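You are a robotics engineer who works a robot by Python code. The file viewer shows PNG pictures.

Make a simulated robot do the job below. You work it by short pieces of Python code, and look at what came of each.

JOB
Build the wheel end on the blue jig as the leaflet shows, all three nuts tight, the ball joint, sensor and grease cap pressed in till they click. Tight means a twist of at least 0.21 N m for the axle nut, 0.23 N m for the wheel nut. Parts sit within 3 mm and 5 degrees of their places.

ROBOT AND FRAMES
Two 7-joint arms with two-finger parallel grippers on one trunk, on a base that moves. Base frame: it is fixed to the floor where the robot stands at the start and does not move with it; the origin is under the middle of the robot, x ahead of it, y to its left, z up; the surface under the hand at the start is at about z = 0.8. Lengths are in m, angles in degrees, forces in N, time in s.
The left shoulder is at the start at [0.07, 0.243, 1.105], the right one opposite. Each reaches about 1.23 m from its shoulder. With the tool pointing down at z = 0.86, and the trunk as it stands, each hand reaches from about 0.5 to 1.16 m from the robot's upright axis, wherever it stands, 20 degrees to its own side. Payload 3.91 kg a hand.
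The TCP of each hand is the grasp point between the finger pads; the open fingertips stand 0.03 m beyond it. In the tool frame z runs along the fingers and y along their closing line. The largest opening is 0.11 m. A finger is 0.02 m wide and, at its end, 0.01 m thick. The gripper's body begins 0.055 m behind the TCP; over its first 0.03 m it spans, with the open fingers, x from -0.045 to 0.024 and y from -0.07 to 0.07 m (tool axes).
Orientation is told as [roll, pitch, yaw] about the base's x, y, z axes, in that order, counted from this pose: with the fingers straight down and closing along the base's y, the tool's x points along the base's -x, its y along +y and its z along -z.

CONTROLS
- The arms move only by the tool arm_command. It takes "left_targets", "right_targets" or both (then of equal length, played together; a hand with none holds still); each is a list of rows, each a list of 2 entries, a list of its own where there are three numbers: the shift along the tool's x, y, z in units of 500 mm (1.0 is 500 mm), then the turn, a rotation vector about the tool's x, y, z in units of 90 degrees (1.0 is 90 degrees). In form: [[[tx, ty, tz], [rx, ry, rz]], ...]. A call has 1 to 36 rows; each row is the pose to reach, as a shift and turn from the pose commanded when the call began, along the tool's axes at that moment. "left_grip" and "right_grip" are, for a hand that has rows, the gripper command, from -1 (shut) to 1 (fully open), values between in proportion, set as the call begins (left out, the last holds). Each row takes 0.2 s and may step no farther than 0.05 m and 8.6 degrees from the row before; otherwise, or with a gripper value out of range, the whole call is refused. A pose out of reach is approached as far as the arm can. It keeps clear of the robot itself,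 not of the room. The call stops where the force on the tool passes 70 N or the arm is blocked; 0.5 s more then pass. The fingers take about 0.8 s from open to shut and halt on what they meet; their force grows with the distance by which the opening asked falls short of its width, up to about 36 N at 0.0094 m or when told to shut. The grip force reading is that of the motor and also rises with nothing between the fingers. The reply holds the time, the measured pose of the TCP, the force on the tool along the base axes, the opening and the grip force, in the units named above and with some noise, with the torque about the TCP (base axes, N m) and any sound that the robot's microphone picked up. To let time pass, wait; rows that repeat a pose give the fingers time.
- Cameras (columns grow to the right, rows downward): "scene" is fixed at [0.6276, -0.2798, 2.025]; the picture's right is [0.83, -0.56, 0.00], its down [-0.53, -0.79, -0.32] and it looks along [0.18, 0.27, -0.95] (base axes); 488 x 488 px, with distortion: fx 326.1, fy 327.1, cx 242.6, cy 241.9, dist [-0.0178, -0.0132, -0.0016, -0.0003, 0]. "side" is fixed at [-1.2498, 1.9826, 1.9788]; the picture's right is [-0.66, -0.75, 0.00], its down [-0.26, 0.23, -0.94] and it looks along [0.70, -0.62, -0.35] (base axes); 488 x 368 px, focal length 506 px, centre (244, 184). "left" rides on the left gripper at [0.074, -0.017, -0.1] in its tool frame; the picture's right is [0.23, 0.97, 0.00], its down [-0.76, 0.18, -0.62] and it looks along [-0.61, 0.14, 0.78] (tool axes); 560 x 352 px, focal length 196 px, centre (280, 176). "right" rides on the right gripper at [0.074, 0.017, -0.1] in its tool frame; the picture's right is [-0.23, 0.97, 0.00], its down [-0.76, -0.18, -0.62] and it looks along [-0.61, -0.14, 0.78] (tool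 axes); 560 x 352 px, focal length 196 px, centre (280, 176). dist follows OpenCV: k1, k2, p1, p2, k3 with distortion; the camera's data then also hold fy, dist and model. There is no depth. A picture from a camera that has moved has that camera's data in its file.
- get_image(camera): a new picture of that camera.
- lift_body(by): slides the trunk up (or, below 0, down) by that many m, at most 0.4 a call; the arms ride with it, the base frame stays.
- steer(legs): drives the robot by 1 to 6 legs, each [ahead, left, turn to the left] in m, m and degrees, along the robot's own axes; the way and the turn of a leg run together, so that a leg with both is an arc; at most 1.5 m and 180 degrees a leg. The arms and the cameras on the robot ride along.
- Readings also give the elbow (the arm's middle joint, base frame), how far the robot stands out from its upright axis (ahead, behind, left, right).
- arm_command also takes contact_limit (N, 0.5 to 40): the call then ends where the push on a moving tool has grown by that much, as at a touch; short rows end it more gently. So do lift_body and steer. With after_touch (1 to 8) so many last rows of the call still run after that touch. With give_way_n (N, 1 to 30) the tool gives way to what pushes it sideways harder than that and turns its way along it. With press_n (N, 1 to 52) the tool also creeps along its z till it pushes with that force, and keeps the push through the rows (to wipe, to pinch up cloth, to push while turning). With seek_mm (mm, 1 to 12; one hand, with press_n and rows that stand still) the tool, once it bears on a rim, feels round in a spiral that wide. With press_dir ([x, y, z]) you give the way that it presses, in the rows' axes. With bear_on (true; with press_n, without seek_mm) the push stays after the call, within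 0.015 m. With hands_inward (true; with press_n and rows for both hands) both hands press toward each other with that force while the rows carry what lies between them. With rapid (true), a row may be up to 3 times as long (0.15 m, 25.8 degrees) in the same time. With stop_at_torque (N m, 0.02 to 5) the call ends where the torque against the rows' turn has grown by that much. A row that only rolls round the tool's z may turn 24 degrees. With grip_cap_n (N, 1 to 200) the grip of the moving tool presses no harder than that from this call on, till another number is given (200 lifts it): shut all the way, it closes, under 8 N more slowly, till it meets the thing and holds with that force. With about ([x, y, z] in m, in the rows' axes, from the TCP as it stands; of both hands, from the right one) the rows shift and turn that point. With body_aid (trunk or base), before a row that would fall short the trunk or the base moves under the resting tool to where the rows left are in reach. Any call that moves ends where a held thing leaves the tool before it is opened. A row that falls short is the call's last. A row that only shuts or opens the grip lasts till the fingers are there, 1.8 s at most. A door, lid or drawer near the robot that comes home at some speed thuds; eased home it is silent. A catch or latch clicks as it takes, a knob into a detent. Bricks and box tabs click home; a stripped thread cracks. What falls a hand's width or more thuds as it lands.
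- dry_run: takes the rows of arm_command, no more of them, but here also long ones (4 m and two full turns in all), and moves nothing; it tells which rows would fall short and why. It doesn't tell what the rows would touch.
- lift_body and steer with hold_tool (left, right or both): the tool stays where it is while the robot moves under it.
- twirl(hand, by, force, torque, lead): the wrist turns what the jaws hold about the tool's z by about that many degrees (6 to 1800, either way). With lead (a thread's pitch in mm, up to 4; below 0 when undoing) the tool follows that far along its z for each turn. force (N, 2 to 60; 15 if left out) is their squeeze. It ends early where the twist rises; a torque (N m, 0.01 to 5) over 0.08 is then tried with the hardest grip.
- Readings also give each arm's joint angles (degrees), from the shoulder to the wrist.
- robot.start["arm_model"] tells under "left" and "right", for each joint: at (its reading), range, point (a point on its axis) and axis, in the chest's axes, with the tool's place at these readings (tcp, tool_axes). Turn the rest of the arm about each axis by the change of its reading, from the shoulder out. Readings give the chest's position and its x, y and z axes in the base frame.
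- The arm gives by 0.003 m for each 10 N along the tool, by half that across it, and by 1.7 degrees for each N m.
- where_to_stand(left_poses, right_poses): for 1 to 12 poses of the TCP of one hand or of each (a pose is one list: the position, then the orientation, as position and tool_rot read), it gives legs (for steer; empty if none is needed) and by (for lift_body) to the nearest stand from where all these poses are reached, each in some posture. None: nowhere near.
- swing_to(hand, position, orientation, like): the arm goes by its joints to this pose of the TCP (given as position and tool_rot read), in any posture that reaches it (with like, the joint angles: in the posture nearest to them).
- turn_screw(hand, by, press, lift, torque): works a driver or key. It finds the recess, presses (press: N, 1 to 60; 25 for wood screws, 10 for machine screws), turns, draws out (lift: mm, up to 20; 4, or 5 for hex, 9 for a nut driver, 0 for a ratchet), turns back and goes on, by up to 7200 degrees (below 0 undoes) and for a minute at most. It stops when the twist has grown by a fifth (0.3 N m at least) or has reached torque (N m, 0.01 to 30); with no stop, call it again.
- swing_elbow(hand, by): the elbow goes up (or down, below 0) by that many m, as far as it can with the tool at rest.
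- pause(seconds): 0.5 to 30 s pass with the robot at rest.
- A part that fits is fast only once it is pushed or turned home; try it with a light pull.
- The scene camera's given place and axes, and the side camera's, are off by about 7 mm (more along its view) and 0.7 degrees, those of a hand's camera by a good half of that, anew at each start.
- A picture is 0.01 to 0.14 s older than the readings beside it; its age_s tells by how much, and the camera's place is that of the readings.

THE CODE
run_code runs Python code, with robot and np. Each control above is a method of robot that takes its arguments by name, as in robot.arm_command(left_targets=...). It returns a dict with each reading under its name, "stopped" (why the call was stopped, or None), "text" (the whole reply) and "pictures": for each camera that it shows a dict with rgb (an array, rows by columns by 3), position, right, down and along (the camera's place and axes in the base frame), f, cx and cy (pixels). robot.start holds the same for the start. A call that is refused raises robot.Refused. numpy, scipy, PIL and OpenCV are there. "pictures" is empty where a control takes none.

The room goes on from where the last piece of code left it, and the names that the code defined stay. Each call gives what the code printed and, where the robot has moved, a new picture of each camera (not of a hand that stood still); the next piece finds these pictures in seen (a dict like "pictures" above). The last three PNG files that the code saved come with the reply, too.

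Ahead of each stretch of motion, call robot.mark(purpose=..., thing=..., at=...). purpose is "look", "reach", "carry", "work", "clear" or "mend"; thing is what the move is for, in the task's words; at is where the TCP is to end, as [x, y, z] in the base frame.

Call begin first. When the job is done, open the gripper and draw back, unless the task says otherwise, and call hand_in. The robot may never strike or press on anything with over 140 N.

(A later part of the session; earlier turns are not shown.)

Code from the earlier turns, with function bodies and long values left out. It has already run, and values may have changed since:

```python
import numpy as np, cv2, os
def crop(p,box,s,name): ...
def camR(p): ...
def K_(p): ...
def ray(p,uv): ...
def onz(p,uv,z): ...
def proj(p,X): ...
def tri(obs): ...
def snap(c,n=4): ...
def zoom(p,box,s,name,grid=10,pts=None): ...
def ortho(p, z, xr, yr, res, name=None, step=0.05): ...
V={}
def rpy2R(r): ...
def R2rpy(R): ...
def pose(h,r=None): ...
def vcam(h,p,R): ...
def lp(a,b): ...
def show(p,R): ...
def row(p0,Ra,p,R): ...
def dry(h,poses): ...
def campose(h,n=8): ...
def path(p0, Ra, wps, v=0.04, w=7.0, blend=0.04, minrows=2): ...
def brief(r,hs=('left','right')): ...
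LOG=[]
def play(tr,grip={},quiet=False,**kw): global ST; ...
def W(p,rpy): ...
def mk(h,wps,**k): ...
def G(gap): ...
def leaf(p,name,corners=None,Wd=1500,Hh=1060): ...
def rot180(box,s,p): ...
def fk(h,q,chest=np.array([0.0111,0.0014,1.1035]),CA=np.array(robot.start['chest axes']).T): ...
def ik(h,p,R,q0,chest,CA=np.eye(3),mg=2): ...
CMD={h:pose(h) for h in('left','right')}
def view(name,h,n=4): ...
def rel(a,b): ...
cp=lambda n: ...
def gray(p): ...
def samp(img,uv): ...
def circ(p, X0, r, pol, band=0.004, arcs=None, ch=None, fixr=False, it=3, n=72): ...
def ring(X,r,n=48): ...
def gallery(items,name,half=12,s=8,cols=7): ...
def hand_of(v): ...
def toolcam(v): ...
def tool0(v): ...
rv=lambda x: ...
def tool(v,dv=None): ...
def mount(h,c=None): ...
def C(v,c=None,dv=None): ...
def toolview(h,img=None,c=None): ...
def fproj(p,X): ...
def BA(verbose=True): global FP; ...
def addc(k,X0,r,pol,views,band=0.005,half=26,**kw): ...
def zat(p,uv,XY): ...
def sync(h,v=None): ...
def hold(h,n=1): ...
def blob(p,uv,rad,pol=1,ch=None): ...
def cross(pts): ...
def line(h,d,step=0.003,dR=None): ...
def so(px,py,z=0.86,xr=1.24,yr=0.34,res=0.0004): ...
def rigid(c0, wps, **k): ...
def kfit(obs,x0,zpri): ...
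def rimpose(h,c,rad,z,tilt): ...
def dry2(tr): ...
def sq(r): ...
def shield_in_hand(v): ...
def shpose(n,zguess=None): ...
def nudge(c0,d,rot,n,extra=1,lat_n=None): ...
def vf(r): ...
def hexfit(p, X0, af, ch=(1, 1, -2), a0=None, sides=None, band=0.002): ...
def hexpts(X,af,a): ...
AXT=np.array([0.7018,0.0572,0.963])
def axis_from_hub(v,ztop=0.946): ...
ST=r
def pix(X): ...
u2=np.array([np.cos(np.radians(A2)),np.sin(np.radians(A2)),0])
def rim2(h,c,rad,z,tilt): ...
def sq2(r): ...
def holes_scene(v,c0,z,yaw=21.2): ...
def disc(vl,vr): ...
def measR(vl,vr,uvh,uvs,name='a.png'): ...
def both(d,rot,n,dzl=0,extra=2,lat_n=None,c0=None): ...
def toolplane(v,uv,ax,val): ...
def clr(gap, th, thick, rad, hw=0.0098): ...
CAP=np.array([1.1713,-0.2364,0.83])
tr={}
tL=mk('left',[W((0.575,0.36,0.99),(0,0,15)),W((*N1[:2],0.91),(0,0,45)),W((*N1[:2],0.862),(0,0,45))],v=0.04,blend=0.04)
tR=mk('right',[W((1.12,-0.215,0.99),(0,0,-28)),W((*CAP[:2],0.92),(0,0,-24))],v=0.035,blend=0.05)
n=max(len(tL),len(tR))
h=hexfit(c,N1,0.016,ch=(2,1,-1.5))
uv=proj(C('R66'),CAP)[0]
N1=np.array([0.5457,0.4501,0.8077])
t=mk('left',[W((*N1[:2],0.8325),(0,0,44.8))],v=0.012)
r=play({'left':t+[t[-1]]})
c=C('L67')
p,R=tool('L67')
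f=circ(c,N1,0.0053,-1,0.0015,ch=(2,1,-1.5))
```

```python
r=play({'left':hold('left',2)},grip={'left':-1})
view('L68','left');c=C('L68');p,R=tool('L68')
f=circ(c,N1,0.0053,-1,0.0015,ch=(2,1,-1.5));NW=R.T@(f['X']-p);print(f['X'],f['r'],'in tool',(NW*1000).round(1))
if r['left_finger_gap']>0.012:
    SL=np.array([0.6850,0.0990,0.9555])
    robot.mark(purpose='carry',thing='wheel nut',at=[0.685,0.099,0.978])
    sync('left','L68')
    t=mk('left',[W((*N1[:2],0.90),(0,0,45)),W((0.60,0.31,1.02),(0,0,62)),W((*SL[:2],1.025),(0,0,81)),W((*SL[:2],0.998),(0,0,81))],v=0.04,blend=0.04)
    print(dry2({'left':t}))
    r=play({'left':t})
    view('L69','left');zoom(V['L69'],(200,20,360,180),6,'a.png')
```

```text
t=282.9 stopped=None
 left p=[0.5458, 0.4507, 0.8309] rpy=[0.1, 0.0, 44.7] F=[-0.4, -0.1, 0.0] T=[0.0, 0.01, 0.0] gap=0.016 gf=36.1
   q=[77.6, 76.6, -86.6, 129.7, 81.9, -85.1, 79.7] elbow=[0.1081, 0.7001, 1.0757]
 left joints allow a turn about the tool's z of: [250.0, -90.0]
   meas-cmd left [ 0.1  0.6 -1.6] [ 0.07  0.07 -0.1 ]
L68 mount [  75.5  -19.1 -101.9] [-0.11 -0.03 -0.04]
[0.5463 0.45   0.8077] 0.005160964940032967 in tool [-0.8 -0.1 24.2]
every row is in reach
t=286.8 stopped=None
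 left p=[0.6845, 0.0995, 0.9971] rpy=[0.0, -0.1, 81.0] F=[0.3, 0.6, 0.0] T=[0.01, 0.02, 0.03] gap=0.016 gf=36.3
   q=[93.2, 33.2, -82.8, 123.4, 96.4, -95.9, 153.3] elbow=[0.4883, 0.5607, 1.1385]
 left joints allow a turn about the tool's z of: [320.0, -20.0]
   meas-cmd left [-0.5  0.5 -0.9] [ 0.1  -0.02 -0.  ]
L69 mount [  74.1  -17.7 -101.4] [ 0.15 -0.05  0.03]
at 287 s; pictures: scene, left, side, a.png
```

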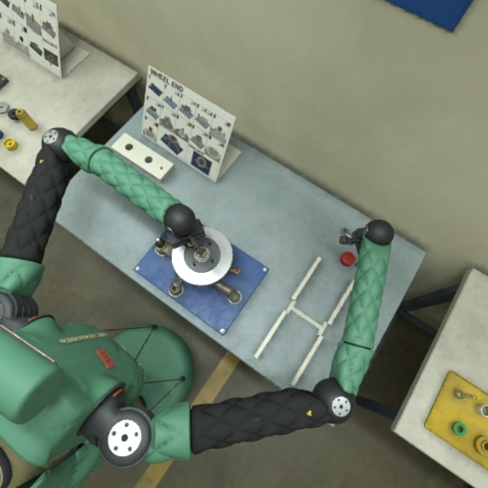

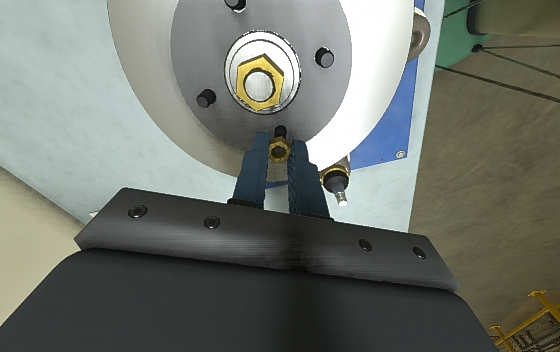

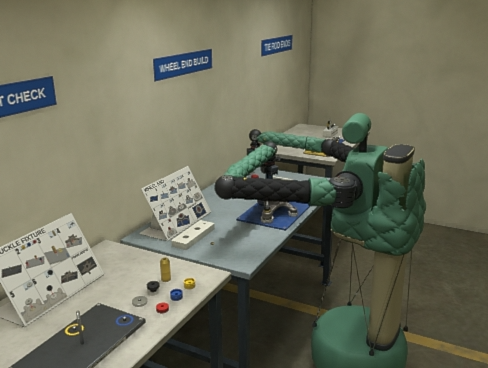

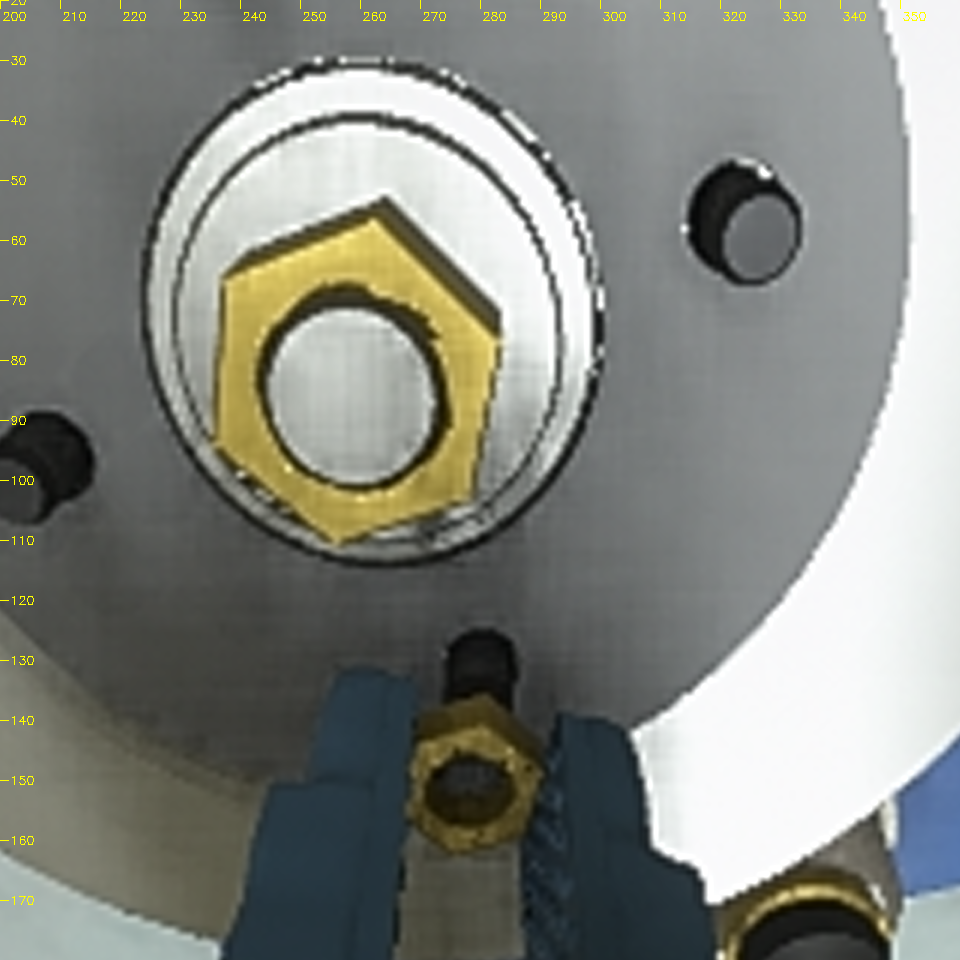

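```python
def studs(v,which='L',show=True):
    c=C(v);p,R=tool(v);o={}
    for k,a in(('F',21.5),('L',111.5),('N',201.5),('R',291.5)):
        if k==which: continue
        X=np.r_[AXT[:2]+0.0449*np.array([np.cos(np.radians(a)),np.sin(np.radians(a))]),0.9555]
        uv=proj(c,X)[0]
        if not(8<uv[1]<190): continue
        f=circ(c,X,0.0042,0,0.002,n=36,fixr=False)
        if f: o[k]=f['X'];print(' ',k,f['X'].round(4),round(f['r'],4),round(f['rms'],5))
    f=circ(c,np.r_[AXT[:2],0.963],0.009,1,0.002,ch=(0,0,1));o['A']=f['X'];print('  axle',f['X'].round(4),round(f['r'],4))
    f=circ(c,np.r_[AXT[:2],0.940],0.0285,0,0.0012);print('  bore',f['X'].round(4),round(f['r'],4))
    return o
o=studs('L69')
c=C('L69');p,R=tool('L69')
print('L from N,F',o['N'],o['F'])
m=(o['N']+o['F'])/2;d=(o['F']-o['N'])/2;Ls=m+np.array([-d[1],d[0],0]);print(m,Ls,np.degrees(np.arctan2(d[1],d[0])))
fb=circ(c,np.r_[Ls[:2],0.940],0.0054,-1,0.0015,arcs=[(170,350)],fixr=True);print('base',fb['X'])
fn=circ(c,p+R@NW,0.0052,-1,0.001,ch=(2,1,-1.5));print('nut',p+R@NW,fn['X'],fn['r'])
zoom(V['L69'],(255,115,305,170),16,'a.png',pts=proj(c,np.vstack([fb['E'],fn['E'],ring(Ls,0.0047)])))
```

```text
F [0.7424 0.0734 0.9555] 0.004 0.00025
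  N [0.6583 0.0407 0.9555] 0.0042 0.00015
  axle [0.701 0.058 0.963] 0.0089
  bore [0.7011 0.0571 0.94  ] 0.0275
L from N,F [0.6583 0.0407 0.9555] [0.7424 0.0734 0.9555]
[0.7003 0.057  0.9555] [0.684  0.0991 0.9555] 21.22033833918511
base [0.6839 0.0985 0.94  ]
nut [0.6851 0.1    0.9736] [0.6852 0.0998 0.9736] 0.005489477132227758
at 287 s; pictures: a.png
```

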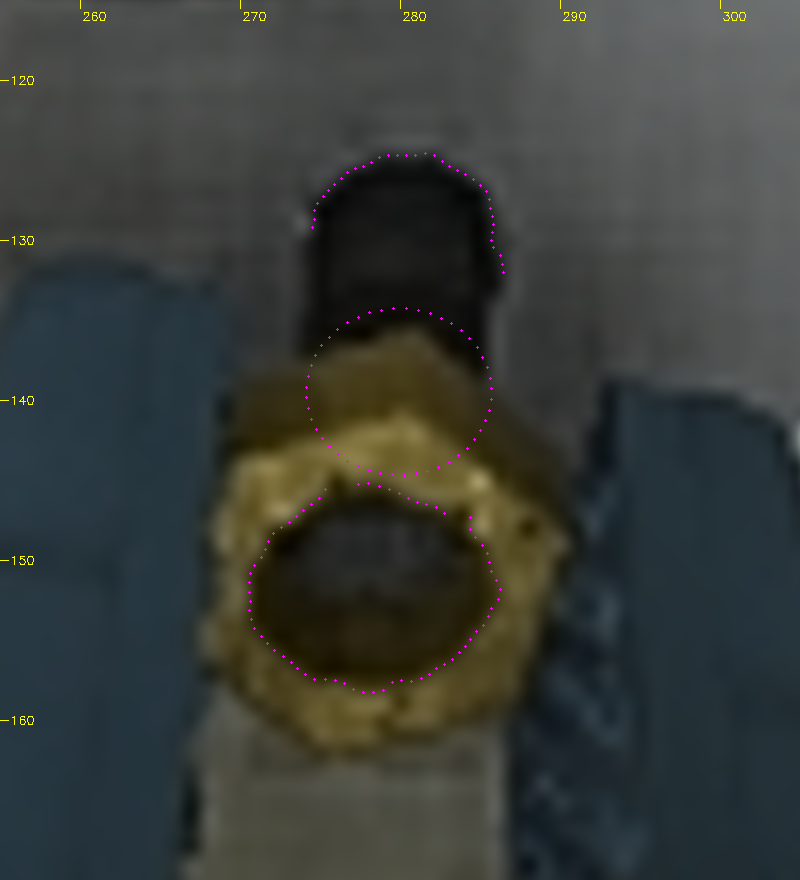

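```python
sync('left','L69');p,R=CMD['left']
d=np.array([-0.0011,-0.0010,0])
t=[(p+d*0.6+[0,0,-0.003],R),(p+d+[0,0,-0.006],R)]+[(p+d+[0,0,-0.006-0.0015*k],R) for k in range(1,14)]
r=play({'left':t},contact_limit=3)
def chk(v,which='L'):
    c=C(v);p,R=tool(v);o=studs(v,which)
    fn=circ(c,p+R@NW,0.0052,-1,0.001,ch=(2,1,-1.5));print('tool',p,R2rpy(R),'nut',(p+R@NW).round(4),fn['X'].round(4),round(fn['r'],4))
    if 'N' in o and 'F' in o:
        m=(o['N']+o['F'])/2;d=(o['F']-o['N'])/2;s=1 if which=='L' else -1;Ls=m+s*np.array([-d[1],d[0],0]);print('stud',Ls.round(4),'yaw',np.degrees(np.arctan2(d[1],d[0])))
    zoom(V[v],(245,110,315,180),12,'a.png')
view('L70','left');chk('L70')
```

```text
t=289.0 stopped=stopped in row 8 (left hand): the force on the tool changed by as much as was asked; the commanded pose now lies on the row's line, as far along as the tool got
 left p=[0.6845, 0.1003, 0.9892] rpy=[-0.1, 0.0, 81.1] F=[-0.1, -1.5, 1.2] T=[0.0, 0.0, -0.03] gap=0.016 gf=36.4
   q=[92.5, 33.3, -83.2, 123.7, 95.5, -95.5, 153.5] elbow=[0.4856, 0.5604, 1.1334]
 left joints allow a turn about the tool's z of: [320.0, -20.0] | stopped in row 8 (left hand): the force on the tool changed by as much as was asked; the commanded pose now lies on the row's line, as far along as the tool got
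   meas-cmd left [0. 0. 0.] [0. 0. 0.]
L70 mount [ 74.1 -18.4 -99.9] [-0.02 -0.01  0.06]
  F [0.7447 0.0747 0.9555] 0.0039 0.00019
  N [0.6599 0.0415 0.9555] 0.0043 0.00019
  axle [0.703  0.0592 0.963 ] 0.009
  bore [0.7022 0.0579 0.94  ] 0.0275
tool [0.685  0.0999 0.9891] [-0.1335  0.0201 81.0507] nut [0.6853 0.1007 0.9649] [0.6853 0.1006 0.9649] 0.0054
stud [0.6857 0.1005 0.9555] yaw 21.34813339470335
at 289 s; pictures: scene, left, side, a.png
```

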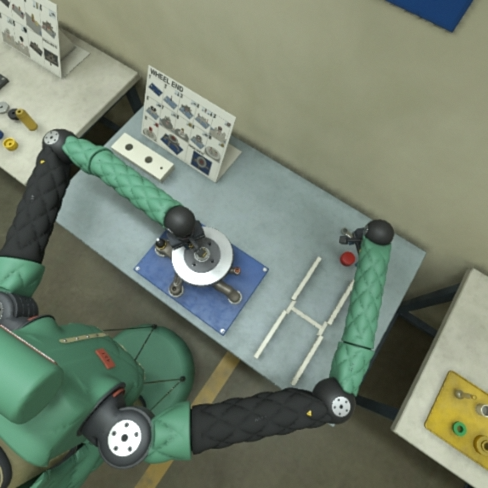

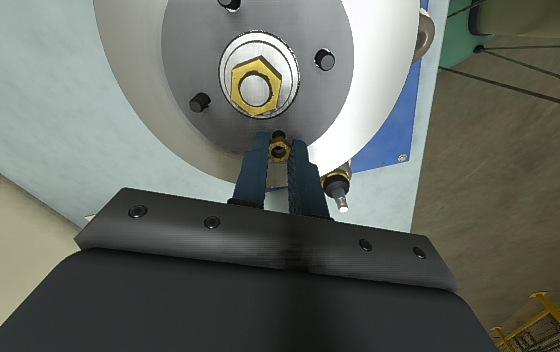

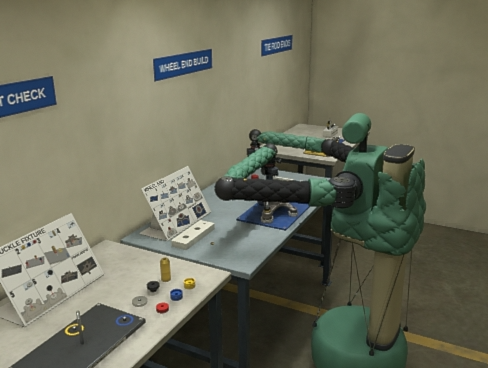

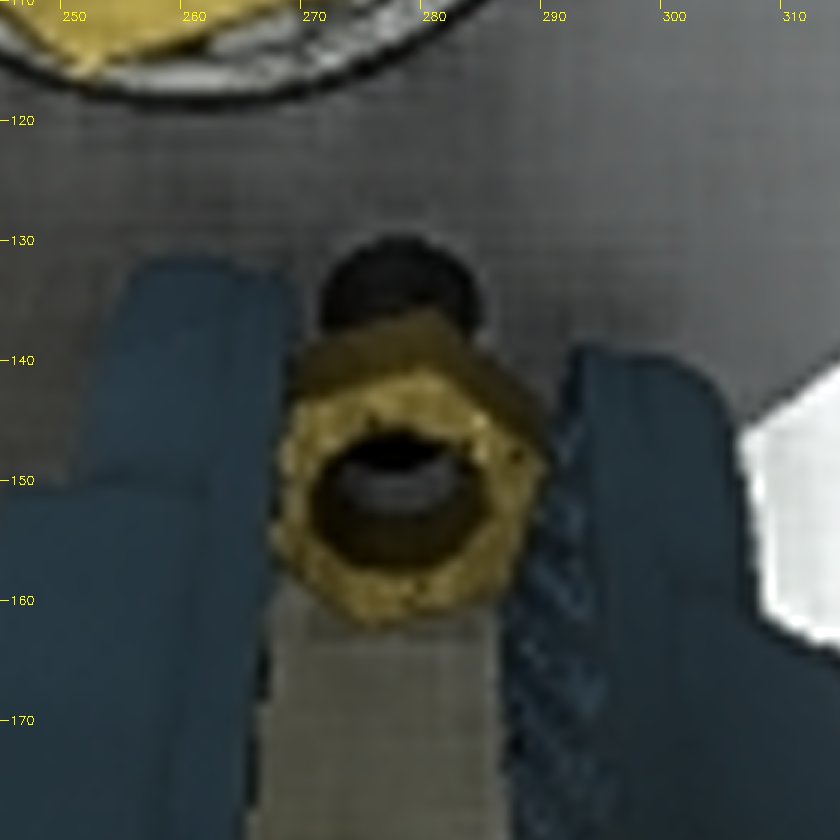

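```python
c=C('L70');p,R=tool('L70');Xn=p+R@NW
fb=circ(c,np.r_[0.6857,0.1005,0.940],0.0054,-1,0.0015,arcs=[(175,345)],fixr=True);print('base',fb['X'],Xn)
pts=np.vstack([ring(np.r_[Xn[:2],0.9565],0.0042),ring(np.r_[Xn[:2],0.940],0.0054),ring(Xn,0.0052)])
im=np.clip(V['L70']['rgb'].astype(float)*2.2,0,255).astype(np.uint8)
zoom(im,(260,122,298,166),22,'a.png',pts=proj(c,pts))
```

```text
base [0.6854 0.0997 0.94  ] [0.6853 0.1007 0.9649]
at 289 s; pictures: a.png
```

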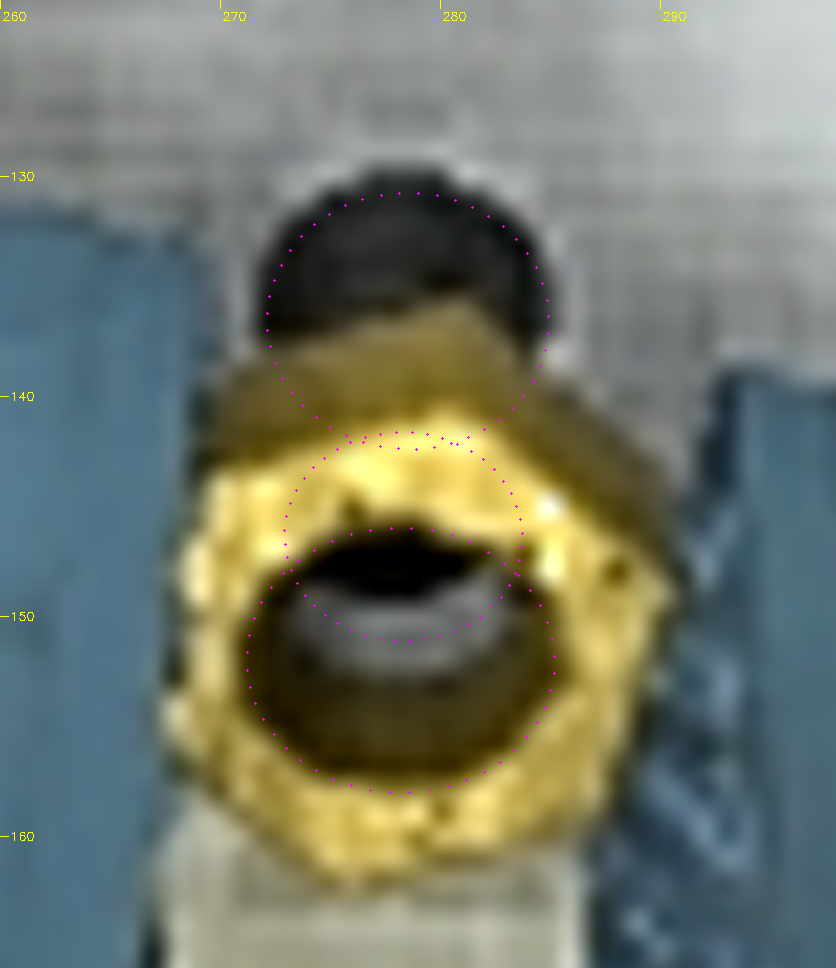

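```python
p,R=CMD['left']
d=np.array([-0.0002,-0.0013,0])
t=[(p+d*0.6+[0,0,0.0004],R),(p+d+[0,0,0.0002],R)]+[(p+d+[0,0,-0.0013*k],R) for k in range(1,13)]
r=play({'left':t},contact_limit=4)
view('L71','left');chk('L71')
c=C('L71');p,R=tool('L71');Xn=p+R@NW
pts=np.vstack([ring(np.r_[Xn[:2],0.9565],0.0042),ring(np.r_[Xn[:2],0.940],0.0056),ring(Xn,0.0052)])
im=np.clip(V['L71']['rgb'].astype(float)*2.2,0,255).astype(np.uint8)
zoom(im,(260,122,298,166),18,'a.png',pts=proj(c,pts))
```

```text
t=291.7 stopped=stopped in row 11 (left hand): the force on the tool changed by as much as was asked; the commanded pose now lies on the row's line, as far along as the tool got
 left p=[0.6835, 0.0983, 0.9802] rpy=[-0.1, 0.0, 81.0] F=[2.1, -2.4, 1.3] T=[-0.05, -0.04, -0.02] gap=0.016 gf=35.4
   q=[91.8, 33.2, -83.6, 123.8, 94.6, -95.1, 153.6] elbow=[0.4881, 0.5607, 1.1288]
 left joints allow a turn about the tool's z of: [320.0, -20.0] | stopped in row 11 (left hand): the force on the tool changed by as much as was asked; the commanded pose now lies on the row's line, as far along as the tool got
   meas-cmd left [0. 0. 0.] [0. 0. 0.]
L71 mount [ 74.5 -18.3 -98.5] [ 0.06 -0.    0.03]
  F [0.7431 0.0737 0.9555] 0.0039 0.00017
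  N [0.6584 0.0407 0.9555] 0.0043 0.00018
  axle [0.7014 0.0582 0.963 ] 0.0089
  bore [0.7012 0.0572 0.94  ] 0.0275
tool [0.684  0.0977 0.9794] [-0.1731  0.0225 80.9637] nut [0.6843 0.0985 0.9552] [0.6844 0.0981 0.9552] 0.0054
stud [0.6843 0.0995 0.9555] yaw 21.279289815890632
at 292 s; pictures: scene, left, side, a.png
```

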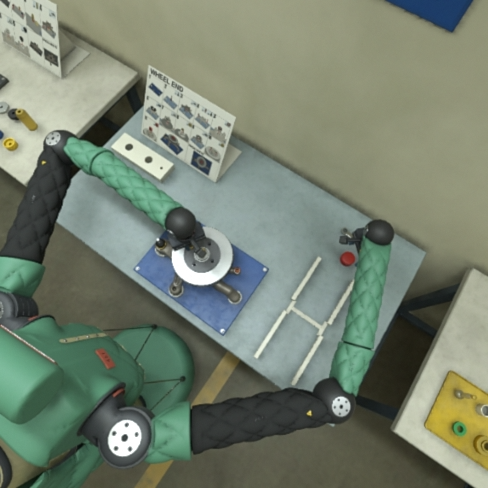

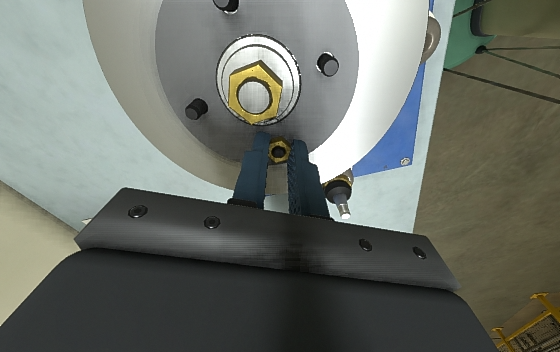

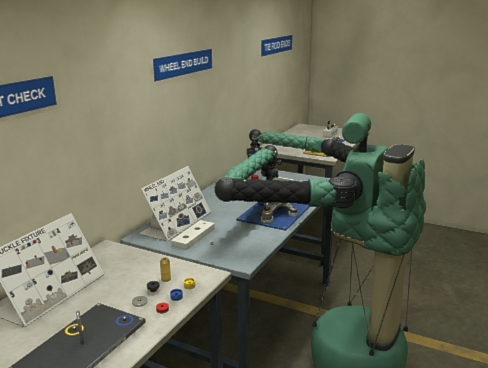

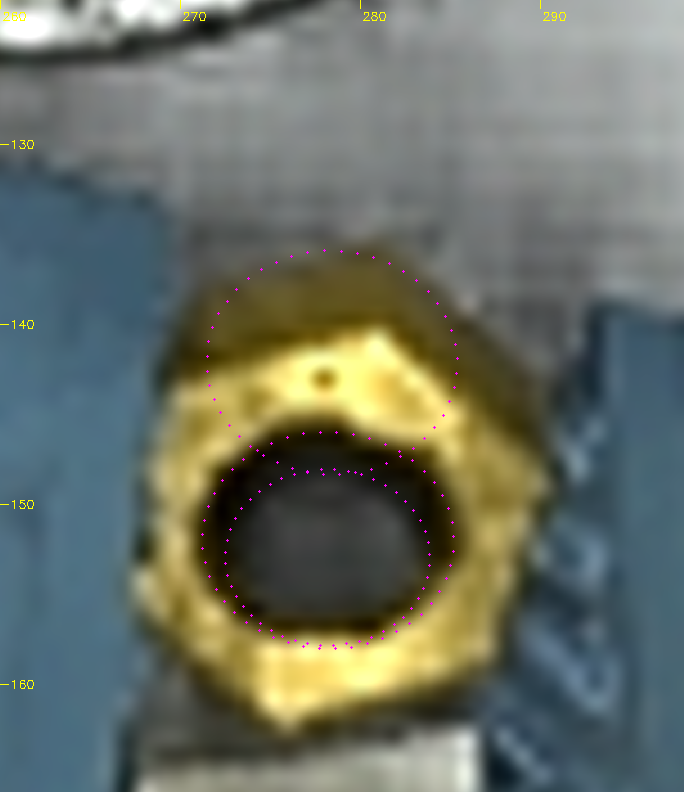

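```python
robot.mark(purpose='work',thing='wheel nut',at=[0.684,0.0985,0.973])
def stroke(h,deg,press=3,tq=0.2,about=(0,0,0),shift=(0,0,0),step=22.):
    global ST
    n=int(np.ceil((abs(deg)-24)/step));a=[8]+list(np.linspace(8,abs(deg)-16,n+1)[1:])+[abs(deg)-5,abs(deg),abs(deg)]
    sh=CMD[h][1].T@np.array(shift,float)/0.5
    rows=[[[float(x) for x in sh],[0,0,float(np.sign(deg)*x/90)]] for x in a]
    kw={}
    if press: kw['press_n']=press
    if tq: kw['stop_at_torque']=tq
    if np.any(about): kw['about']=[float(x) for x in about]
    r=robot.arm_command(**{h+'_targets':rows},**kw);ST=r;LOG.append(r);sync(h)
    print(brief(r,[h]));return r
z0=pose('left')[0][2]
r=stroke('left',300,press=4,tq=0.2,about=(-0.0005,0,0),shift=(0.0003,-0.0004,0))
view('L72','left');print(tool('L72')[0],'sank',z0-pose('left')[0][2]);zoom(V['L72'],(220,90,340,190),8,'a.png')
```

```text
t=296.2 stopped=None
 left p=[0.6848, 0.0979, 0.9767] rpy=[-0.1, 0.2, 141.4] F=[3.8, 1.2, 3.3] T=[-0.02, 0.03, 0.02] gap=0.016 gf=36.1
   q=[84.0, 32.0, -75.5, 123.8, 91.2, -102.1, -145.7] elbow=[0.4943, 0.5527, 1.0662]
 left joints allow a turn about the tool's z of: [20.0, -320.0]
L72 mount [  74.8  -16.9 -101.3] [0.04 0.02 0.01]
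[0.6852 0.0973 0.9773] sank 0.0034999999999999476
at 296 s; pictures: scene, left, side, a.png
```

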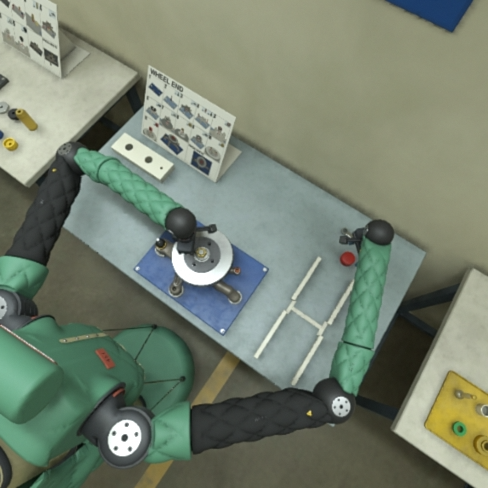

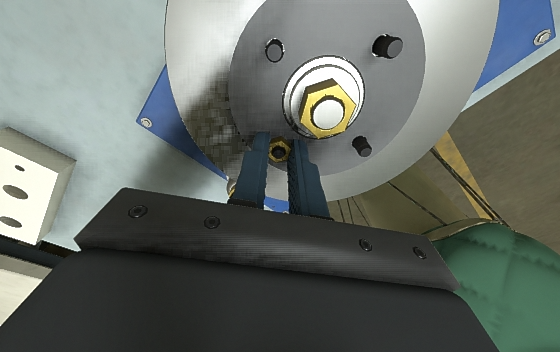

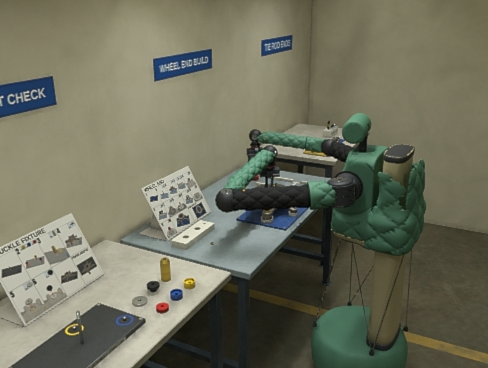

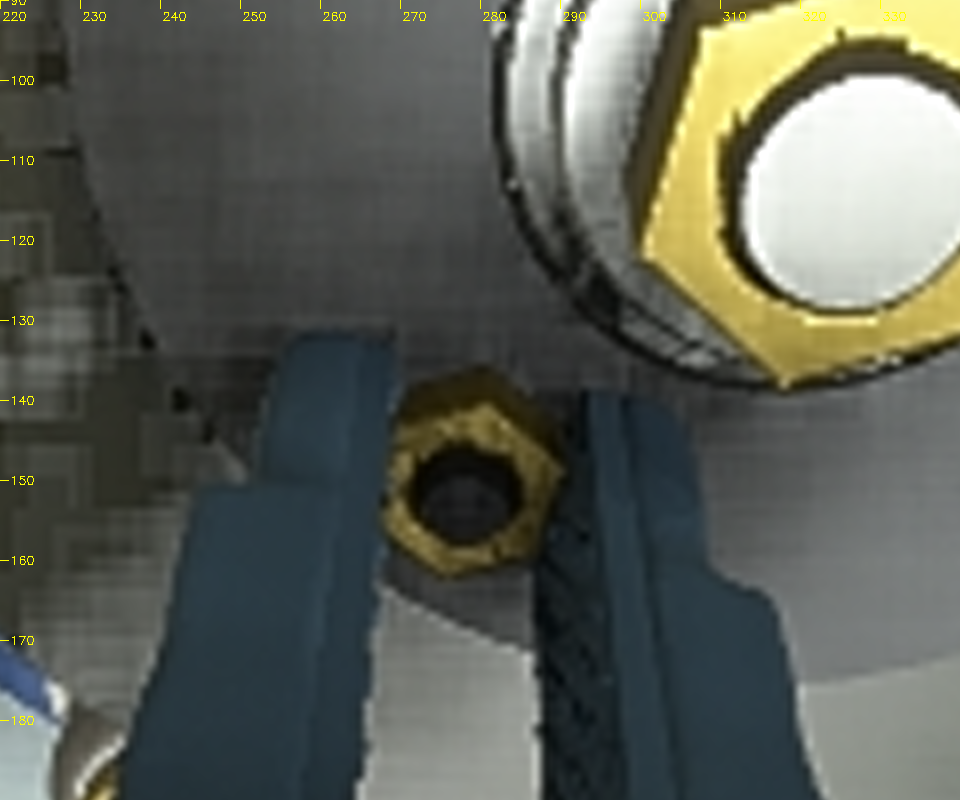

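```python
def est_cmd(h):
    p,R=pose(h);F=np.array(ST.get(h+'_mean force',ST[h+'_ft_force']))
    CMD[h]=(p-F*np.array([0.00015,0.00015,0.0003]),R)
def back(h,S,yaw0,yaw1,z,zup=0.984,step=22.):
    # open a little, lift over the hub's step, turn back (yaw0 -> yaw1, unwrapped), come down to z
    global ST
    est_cmd(h);p,R=CMD[h]
    t=[(p,R),W((*S[:2],zup),(0,0,yaw0))]
    D=yaw1-yaw0;n=int(np.ceil((abs(D)-20)/step))
    for a in list(np.linspace(10,abs(D)-10,n+1))+[abs(D)]: t.append(W((*S[:2],zup),(0,0,yaw0+np.sign(D)*a)))
    t+=[W((*S[:2],z),(0,0,yaw1))]
    return play({h:t},grip={h:G(0.024)})
def inhand(v,z):
    c=C(v);p,R=tool(v)
    h=hexfit(c,np.r_[p[:2],z],0.0162,ch=(2,1,-1.5))
    e=(h['a']-R2rpy(R)[2]-90+30)%60-30
    print(v,'tool',p.round(4),round(R2rpy(R)[2],1),'nut',h['X'].round(4),'in tool',(R.T@(h['X']-p)*1000).round(1),'af',round(h['af'],4),'flat err',round(e,1),round(h['score']))
    return h,e
SL=np.array([0.684,0.0988,0.9555])
r=back('left',SL,141.2-360,81.2,0.9775)
view('L73','left');h,e=inhand('L73',0.9528);zoom(V['L73'],(235,110,325,185),10,'a.png')
```

```text
t=301.4 stopped=None
 left p=[0.6831, 0.0991, 0.9773] rpy=[0.0, 0.2, 81.1] F=[0.2, 0.1, 0.4] T=[0.0, 0.05, 0.02] gap=0.024 gf=0.0
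   q=[94.0, 33.5, -86.1, 123.8, 95.7, -92.9, 153.5] elbow=[0.4849, 0.5649, 1.1429]
 left joints allow a turn about the tool's z of: [320.0, -20.0]
   meas-cmd left [-0.9  0.3 -0.2] [-0.2   0.03 -0.1 ]
L73 mount [  75.   -18.5 -101.4] [ 0.01  0.01 -0.14]
L73 tool [0.6835 0.0982 0.978 ] 81.1 nut [0.6842 0.0978 0.9528] in tool [ 0.2 -0.7 25.2] af 0.0164 flat err 0.9 96
at 301 s; pictures: scene, left, side, a.png
```

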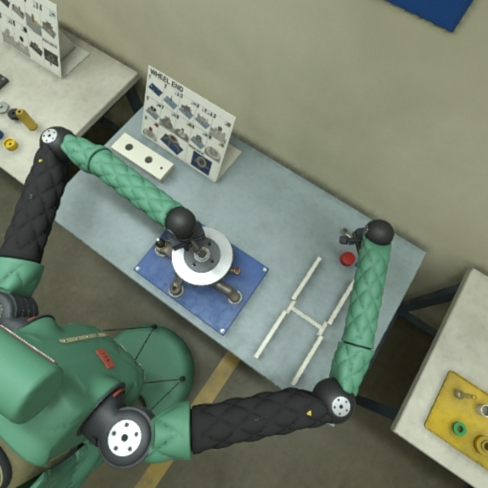

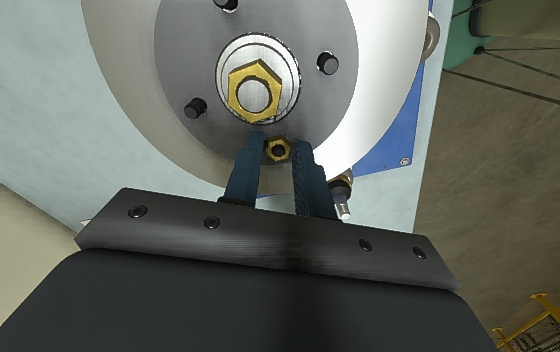

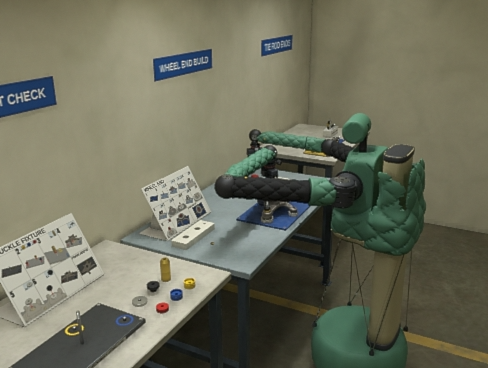

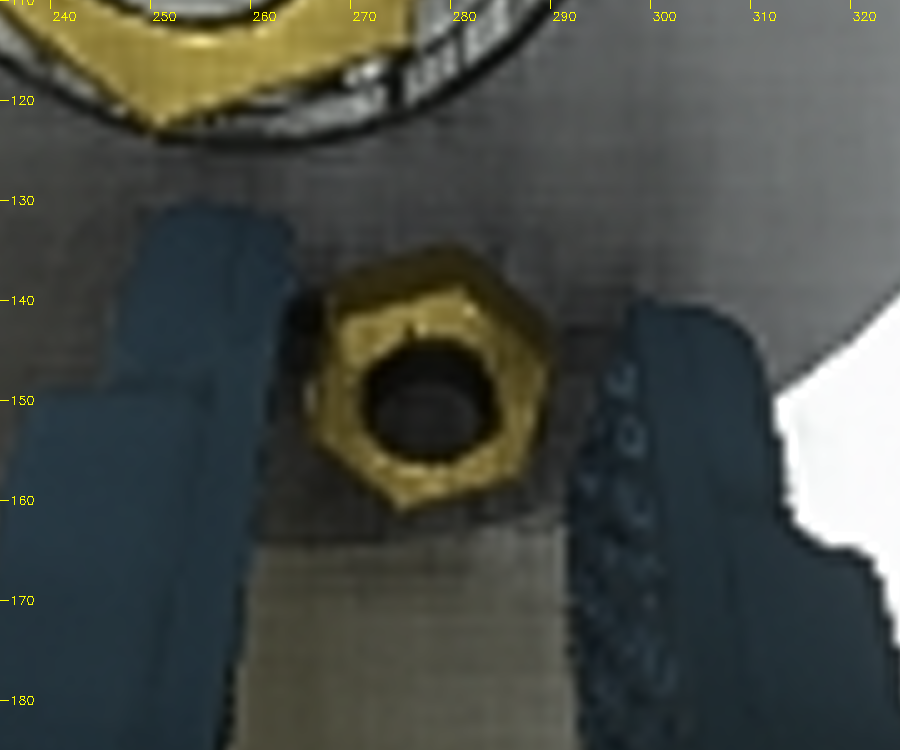

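```python
def fwd(h,deg=300,shift=(0,0,0),dz=0.0011,tq=0.13,cap=12,step=22.):
    global ST
    p,R=CMD[h];sh=np.array(shift,float)
    n=int(np.ceil((deg-24)/step));a=[8]+list(np.linspace(8,deg-16,n+1)[1:])+[deg-5,deg]
    t=[(p,R)]+[(p+sh+[0,0,-dz*x/deg],rv([0,0,-x])@R) for x in a]
    return play({h:t},grip={h:-1},stop_at_torque=tq,grip_cap_n=cap)
sync('left')
r=fwd('left',shift=(0.0006,-0.0002,0))
view('L74','left');h,e=inhand('L74',0.9517);zoom(V['L74'],(235,110,325,185),10,'a.png')
```

```text
t=305.9 stopped=None
 left p=[0.686, 0.0988, 0.9768] rpy=[0.1, -0.1, 141.1] F=[-2.6, -1.1, 0.6] T=[-0.03, 0.05, 0.03] gap=0.0167 gf=10.0
   q=[87.2, 32.6, -79.4, 123.7, 92.6, -98.8, -146.3] elbow=[0.4915, 0.5567, 1.0951]
 left joints allow a turn about the tool's z of: [20.0, -320.0]
   meas-cmd left [ 2.3 -0.1  0.6] [ 0.11  0.3  -0.  ]
L74 mount [  73.   -16.5 -100.7] [-0.04 -0.01  0.04]
L74 tool [0.6856 0.0986 0.9771] 141.1 nut [0.6855 0.0989 0.9517] in tool [-0.2 -0.2 25.4] af 0.0163 flat err -0.8 61
at 306 s; pictures: scene, left, side, a.png
```

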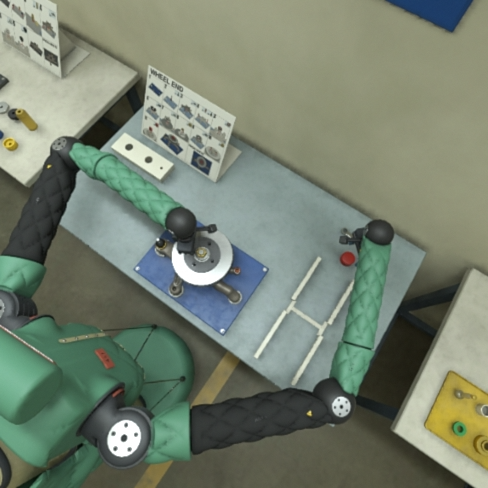

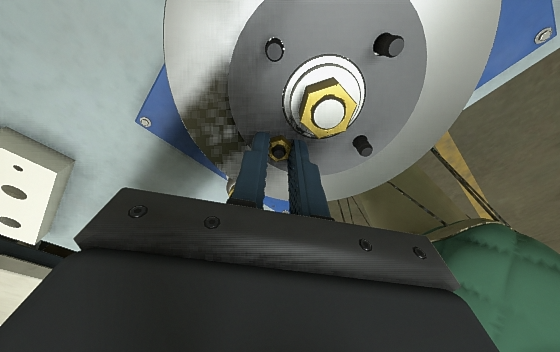

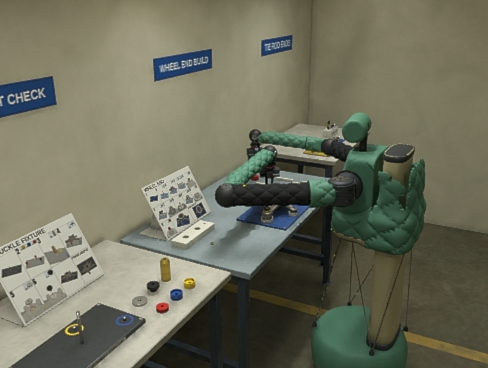

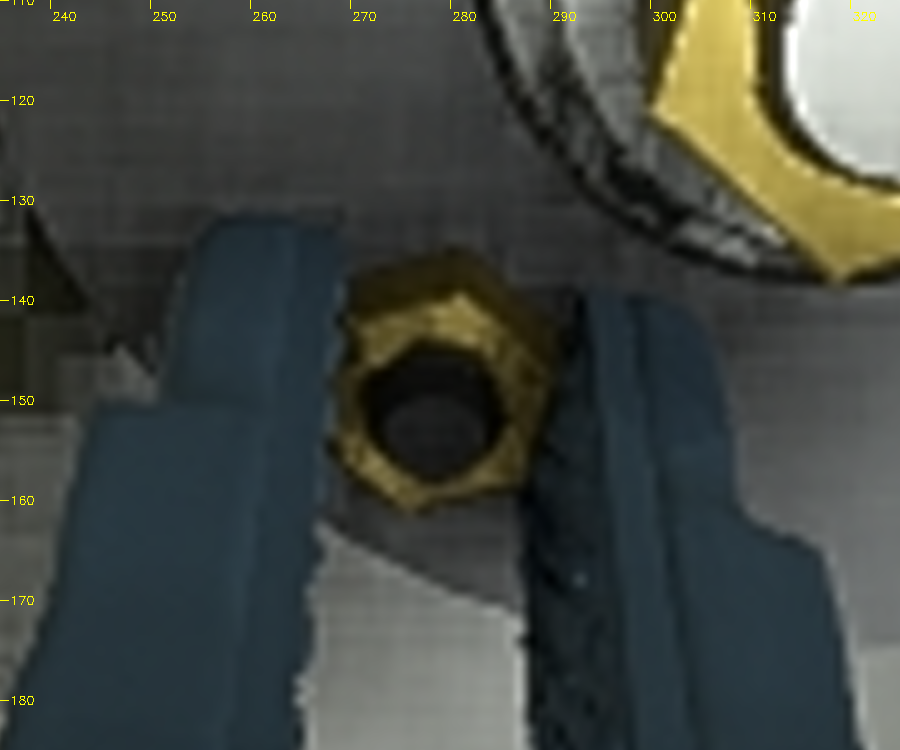

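```python
def back2(h,deg,z,zup=0.984,step=22.,shift=(0,0,0)):
    p,R=CMD[h];q=p+np.array(shift,float)
    t=[(p,R),(np.r_[q[:2],zup],R)]
    n=max(1,int(np.ceil((abs(deg)-20)/step)))
    for a in list(np.linspace(10,abs(deg)-10,n+1))+[abs(deg)]: t.append((np.r_[q[:2],zup],rv([0,0,np.sign(deg)*a])@R))
    t+=[(np.r_[q[:2],z],rv([0,0,deg])@R)]
    return play({h:t},grip={h:G(0.024)})
zn=0.9517;k=75
def cycles(nmax):
    global zn,k
    for i in range(nmax):
        z=max(zn+0.0245,0.9745)
        r=back2('left',300,z)
        v='L%d'%k;k+=1;view(v,'left');h,e=inhand(v,zn);d=h['X']-tool(v)[0];d[2]=0
        if r['stopped'] or abs(e)>8 or np.linalg.norm(d)>0.002: print('CHECK');return v
        r=fwd('left',shift=d*0.6);zn-=0.0011
        v='L%d'%k;k+=1;view(v,'left');h,e=inhand(v,zn)
        if r['stopped'] or abs(e)>8 or np.linalg.norm(r['left_ft_force'])>8: print('END');return v
    return v
v=cycles(4);zoom(V[v],(235,110,325,185),10,'a.png')
```

```text
t=310.1 stopped=None
 left p=[0.6862, 0.0991, 0.9768] rpy=[0.3, 0.2, 81.0] F=[0.2, 0.9, 0.3] T=[0.0, -0.01, 0.01] gap=0.0235 gf=0.1
   q=[95.3, 33.4, -87.7, 123.5, 96.4, -91.7, 153.0] elbow=[0.4849, 0.562, 1.1548]
 left joints allow a turn about the tool's z of: [320.0, -20.0]
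   meas-cmd left [2.5 0.2 0.6] [ 0.05  0.3  -0.1 ]
L75 mount [  74.5  -16.5 -100.9] [-0.06  0.02 -0.01]
L75 tool [0.6857 0.0986 0.9772] 81.0 nut [0.6853 0.0981 0.9517] in tool [ 0.4  0.1 25.5] af 0.0164 flat err -1.1 107
t=314.6 stopped=None
 left p=[0.6845, 0.0985, 0.9752] rpy=[0.1, -0.3, 141.0] F=[-5.8, 1.2, 1.7] T=[0.04, 0.1, 0.02] gap=0.0165 gf=10.5
   q=[88.8, 32.8, -80.6, 123.6, 93.6, -97.9, -146.5] elbow=[0.4905, 0.5578, 1.1048]
 left joints allow a turn about the tool's z of: [20.0, -320.0]
   meas-cmd left [ 1.  -0.1  0.1] [ 0.24  0.45 -0.1 ]
L76 mount [  73.   -18.  -101.5] [-0.01  0.01  0.05]
L76 tool [0.6846 0.0989 0.9759] 141.0 nut [0.6854 0.0986 0.9506] in tool [ 0.9 -0.4 25.3] af 0.0165 flat err 3.6 80
t=319.6 stopped=None
 left p=[0.6839, 0.0989, 0.9756] rpy=[0.3, 0.2, 81.2] F=[-0.3, 0.2, 0.1] T=[-0.02, 0.01, 0.0] gap=0.0234 gf=0.1
   q=[97.4, 33.5, -89.7, 123.5, 97.3, -90.0, 152.8] elbow=[0.4834, 0.5613, 1.1675]
 left joints allow a turn about the tool's z of: [320.0, -20.0]
   meas-cmd left [0.4 0.3 0.5] [0.05 0.3  0.1 ]
L77 mount [  72.8  -19.5 -100.6] [0.02 0.01 0.16]
L77 tool [0.6851 0.099  0.9759] 81.1 nut [0.6854 0.0982 0.9506] in tool [ 0.7 -0.5 25.3] af 0.0164 flat err 0.1 103
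t=323.9 stopped=None
 left p=[0.6829, 0.0991, 0.9746] rpy=[0.0, 0.1, 141.1] F=[-1.2, 2.1, 0.4] T=[0.06, 0.07, 0.0] gap=0.0167 gf=9.9
   q=[88.9, 32.9, -81.3, 123.8, 93.2, -97.3, -146.3] elbow=[0.4879, 0.5594, 1.1054]
 left joints allow a turn about the tool's z of: [20.0, -320.0]
   meas-cmd left [-0.8  1.   0.6] [0.06 0.08 0.  ]
L78 mount [  76.3  -16.7 -100.2] [-0.04 -0.25  0.06]
L78 tool [0.6837 0.0981 0.9748] 141.0 nut [0.6843 0.098  0.9495] in tool [ 0.6 -0.3 25.3] af 0.0164 flat err -0.6 80
t=328.2 stopped=None
 left p=[0.684, 0.0989, 0.9748] rpy=[0.3, -0.1, 81.1] F=[-0.5, 0.0, 0.8] T=[-0.03, -0.04, 0.01] gap=0.0235 gf=0.1
   q=[97.0, 33.4, -90.0, 123.6, 96.6, -90.0, 152.9] elbow=[0.4846, 0.5608, 1.1676]
 left joints allow a turn about the tool's z of: [320.0, -20.0]
   meas-cmd left [0.3 0.8 0.3] [ 0.34  0.25 -0.  ]
L79 mount [  73.9  -19.7 -100.6] [-0.04  0.02  0.03]
L79 tool [0.6851 0.0985 0.9751] 81.1 nut [0.6839 0.0988 0.9495] in tool [-0.1  1.1 25.6] af 0.0165 flat err 0.1 69
t=332.3 stopped=stopped in row 15 (left hand): the torque grew by the amount asked; the commanded pose is now the measured one
 left p=[0.6854, 0.0992, 0.974] rpy=[-0.3, -0.1, -165.0] F=[-0.1, 0.3, 1.1] T=[-0.02, -0.02, 0.06] gap=0.0171 gf=12.1
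   q=[90.6, 33.0, -83.3, 123.6, 93.7, -95.9, -92.5] elbow=[0.4898, 0.5558, 1.1197]
 left joints allow a turn about the tool's z of: [70.0, -260.0] | stopped in row 15 (left hand): the torque grew by the amount asked; the commanded pose is now the measured one
   meas-cmd left [0. 0. 0.] [0. 0. 0.]
L80 mount [  72.8  -17.  -100.7] [-0.01  0.12 -0.01]
L80 tool [0.6852 0.099  0.9743] -165.0 nut [0.6864 0.1    0.9484] in tool [ 1.4 -0.5 25.9] af 0.0179 flat err 11.9 8
END
at 332 s; pictures: scene, left, side, a.png
```

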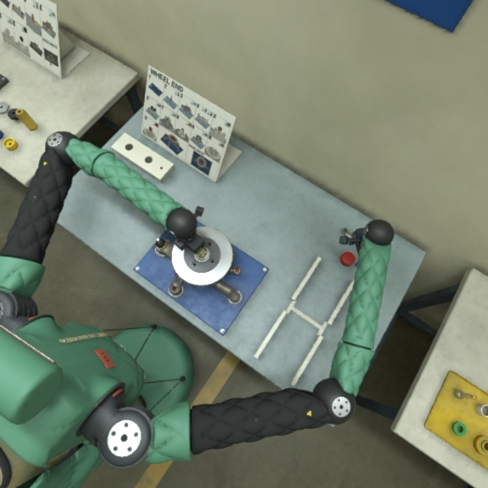

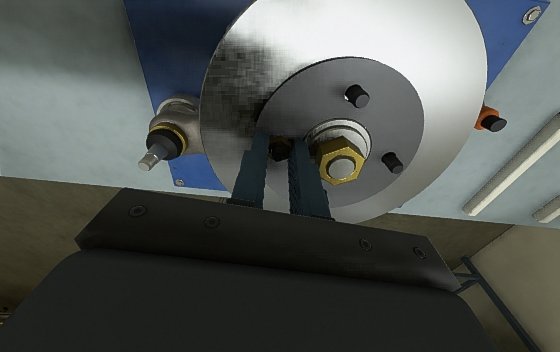

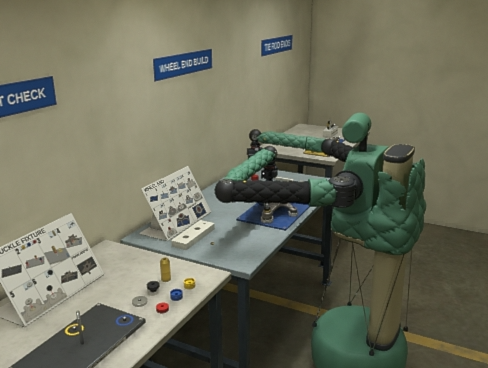

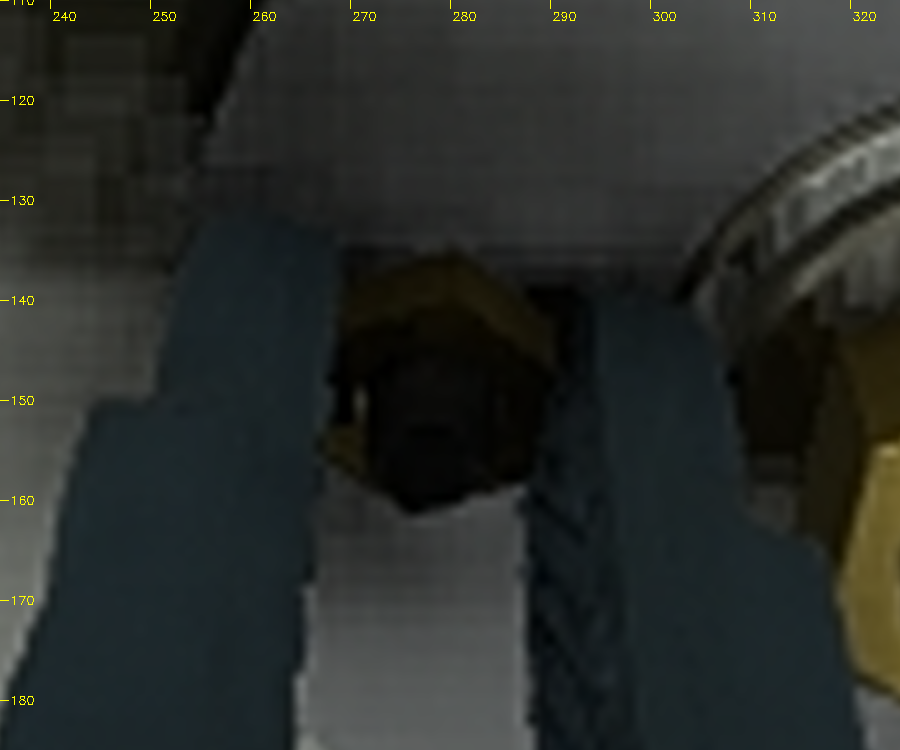

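```python
def tighten(h,deg=30,step=1.5,tq=0.3):
    p,R=CMD[h];n=int(deg/step)
    t=[(p,R),(p,R)]+[(p,rv([0,0,-step*(i+1)])@R) for i in range(n)]
    return play({h:t},grip={h:-1},stop_at_torque=tq,grip_cap_n=200)
r=tighten('left')
view('L81','left');im=np.clip(V['L81']['rgb'].astype(float)*2.2,0,255).astype(np.uint8);zoom(im,(235,110,325,185),10,'a.png')
```

```text
t=335.2 stopped=stopped in row 7 (left hand): the torque grew by the amount asked; the commanded pose is now the measured one
 left p=[0.6853, 0.0993, 0.9739] rpy=[0.1, 0.0, -171.1] F=[1.4, -2.7, 0.3] T=[0.01, -0.05, 0.17] gap=0.0165 gf=30.7
   q=[90.2, 33.2, -82.9, 123.8, 93.5, -95.7, -98.7] elbow=[0.4876, 0.5601, 1.117]
 left joints allow a turn about the tool's z of: [70.0, -270.0] | stopped in row 7 (left hand): the torque grew by the amount asked; the commanded pose is now the measured one
   meas-cmd left [0. 0. 0.] [0. 0. 0.]
L81 mount [  73.1  -16.  -100.8] [ 0.07  0.05 -0.05]
at 335 s; pictures: scene, left, side, a.png
```

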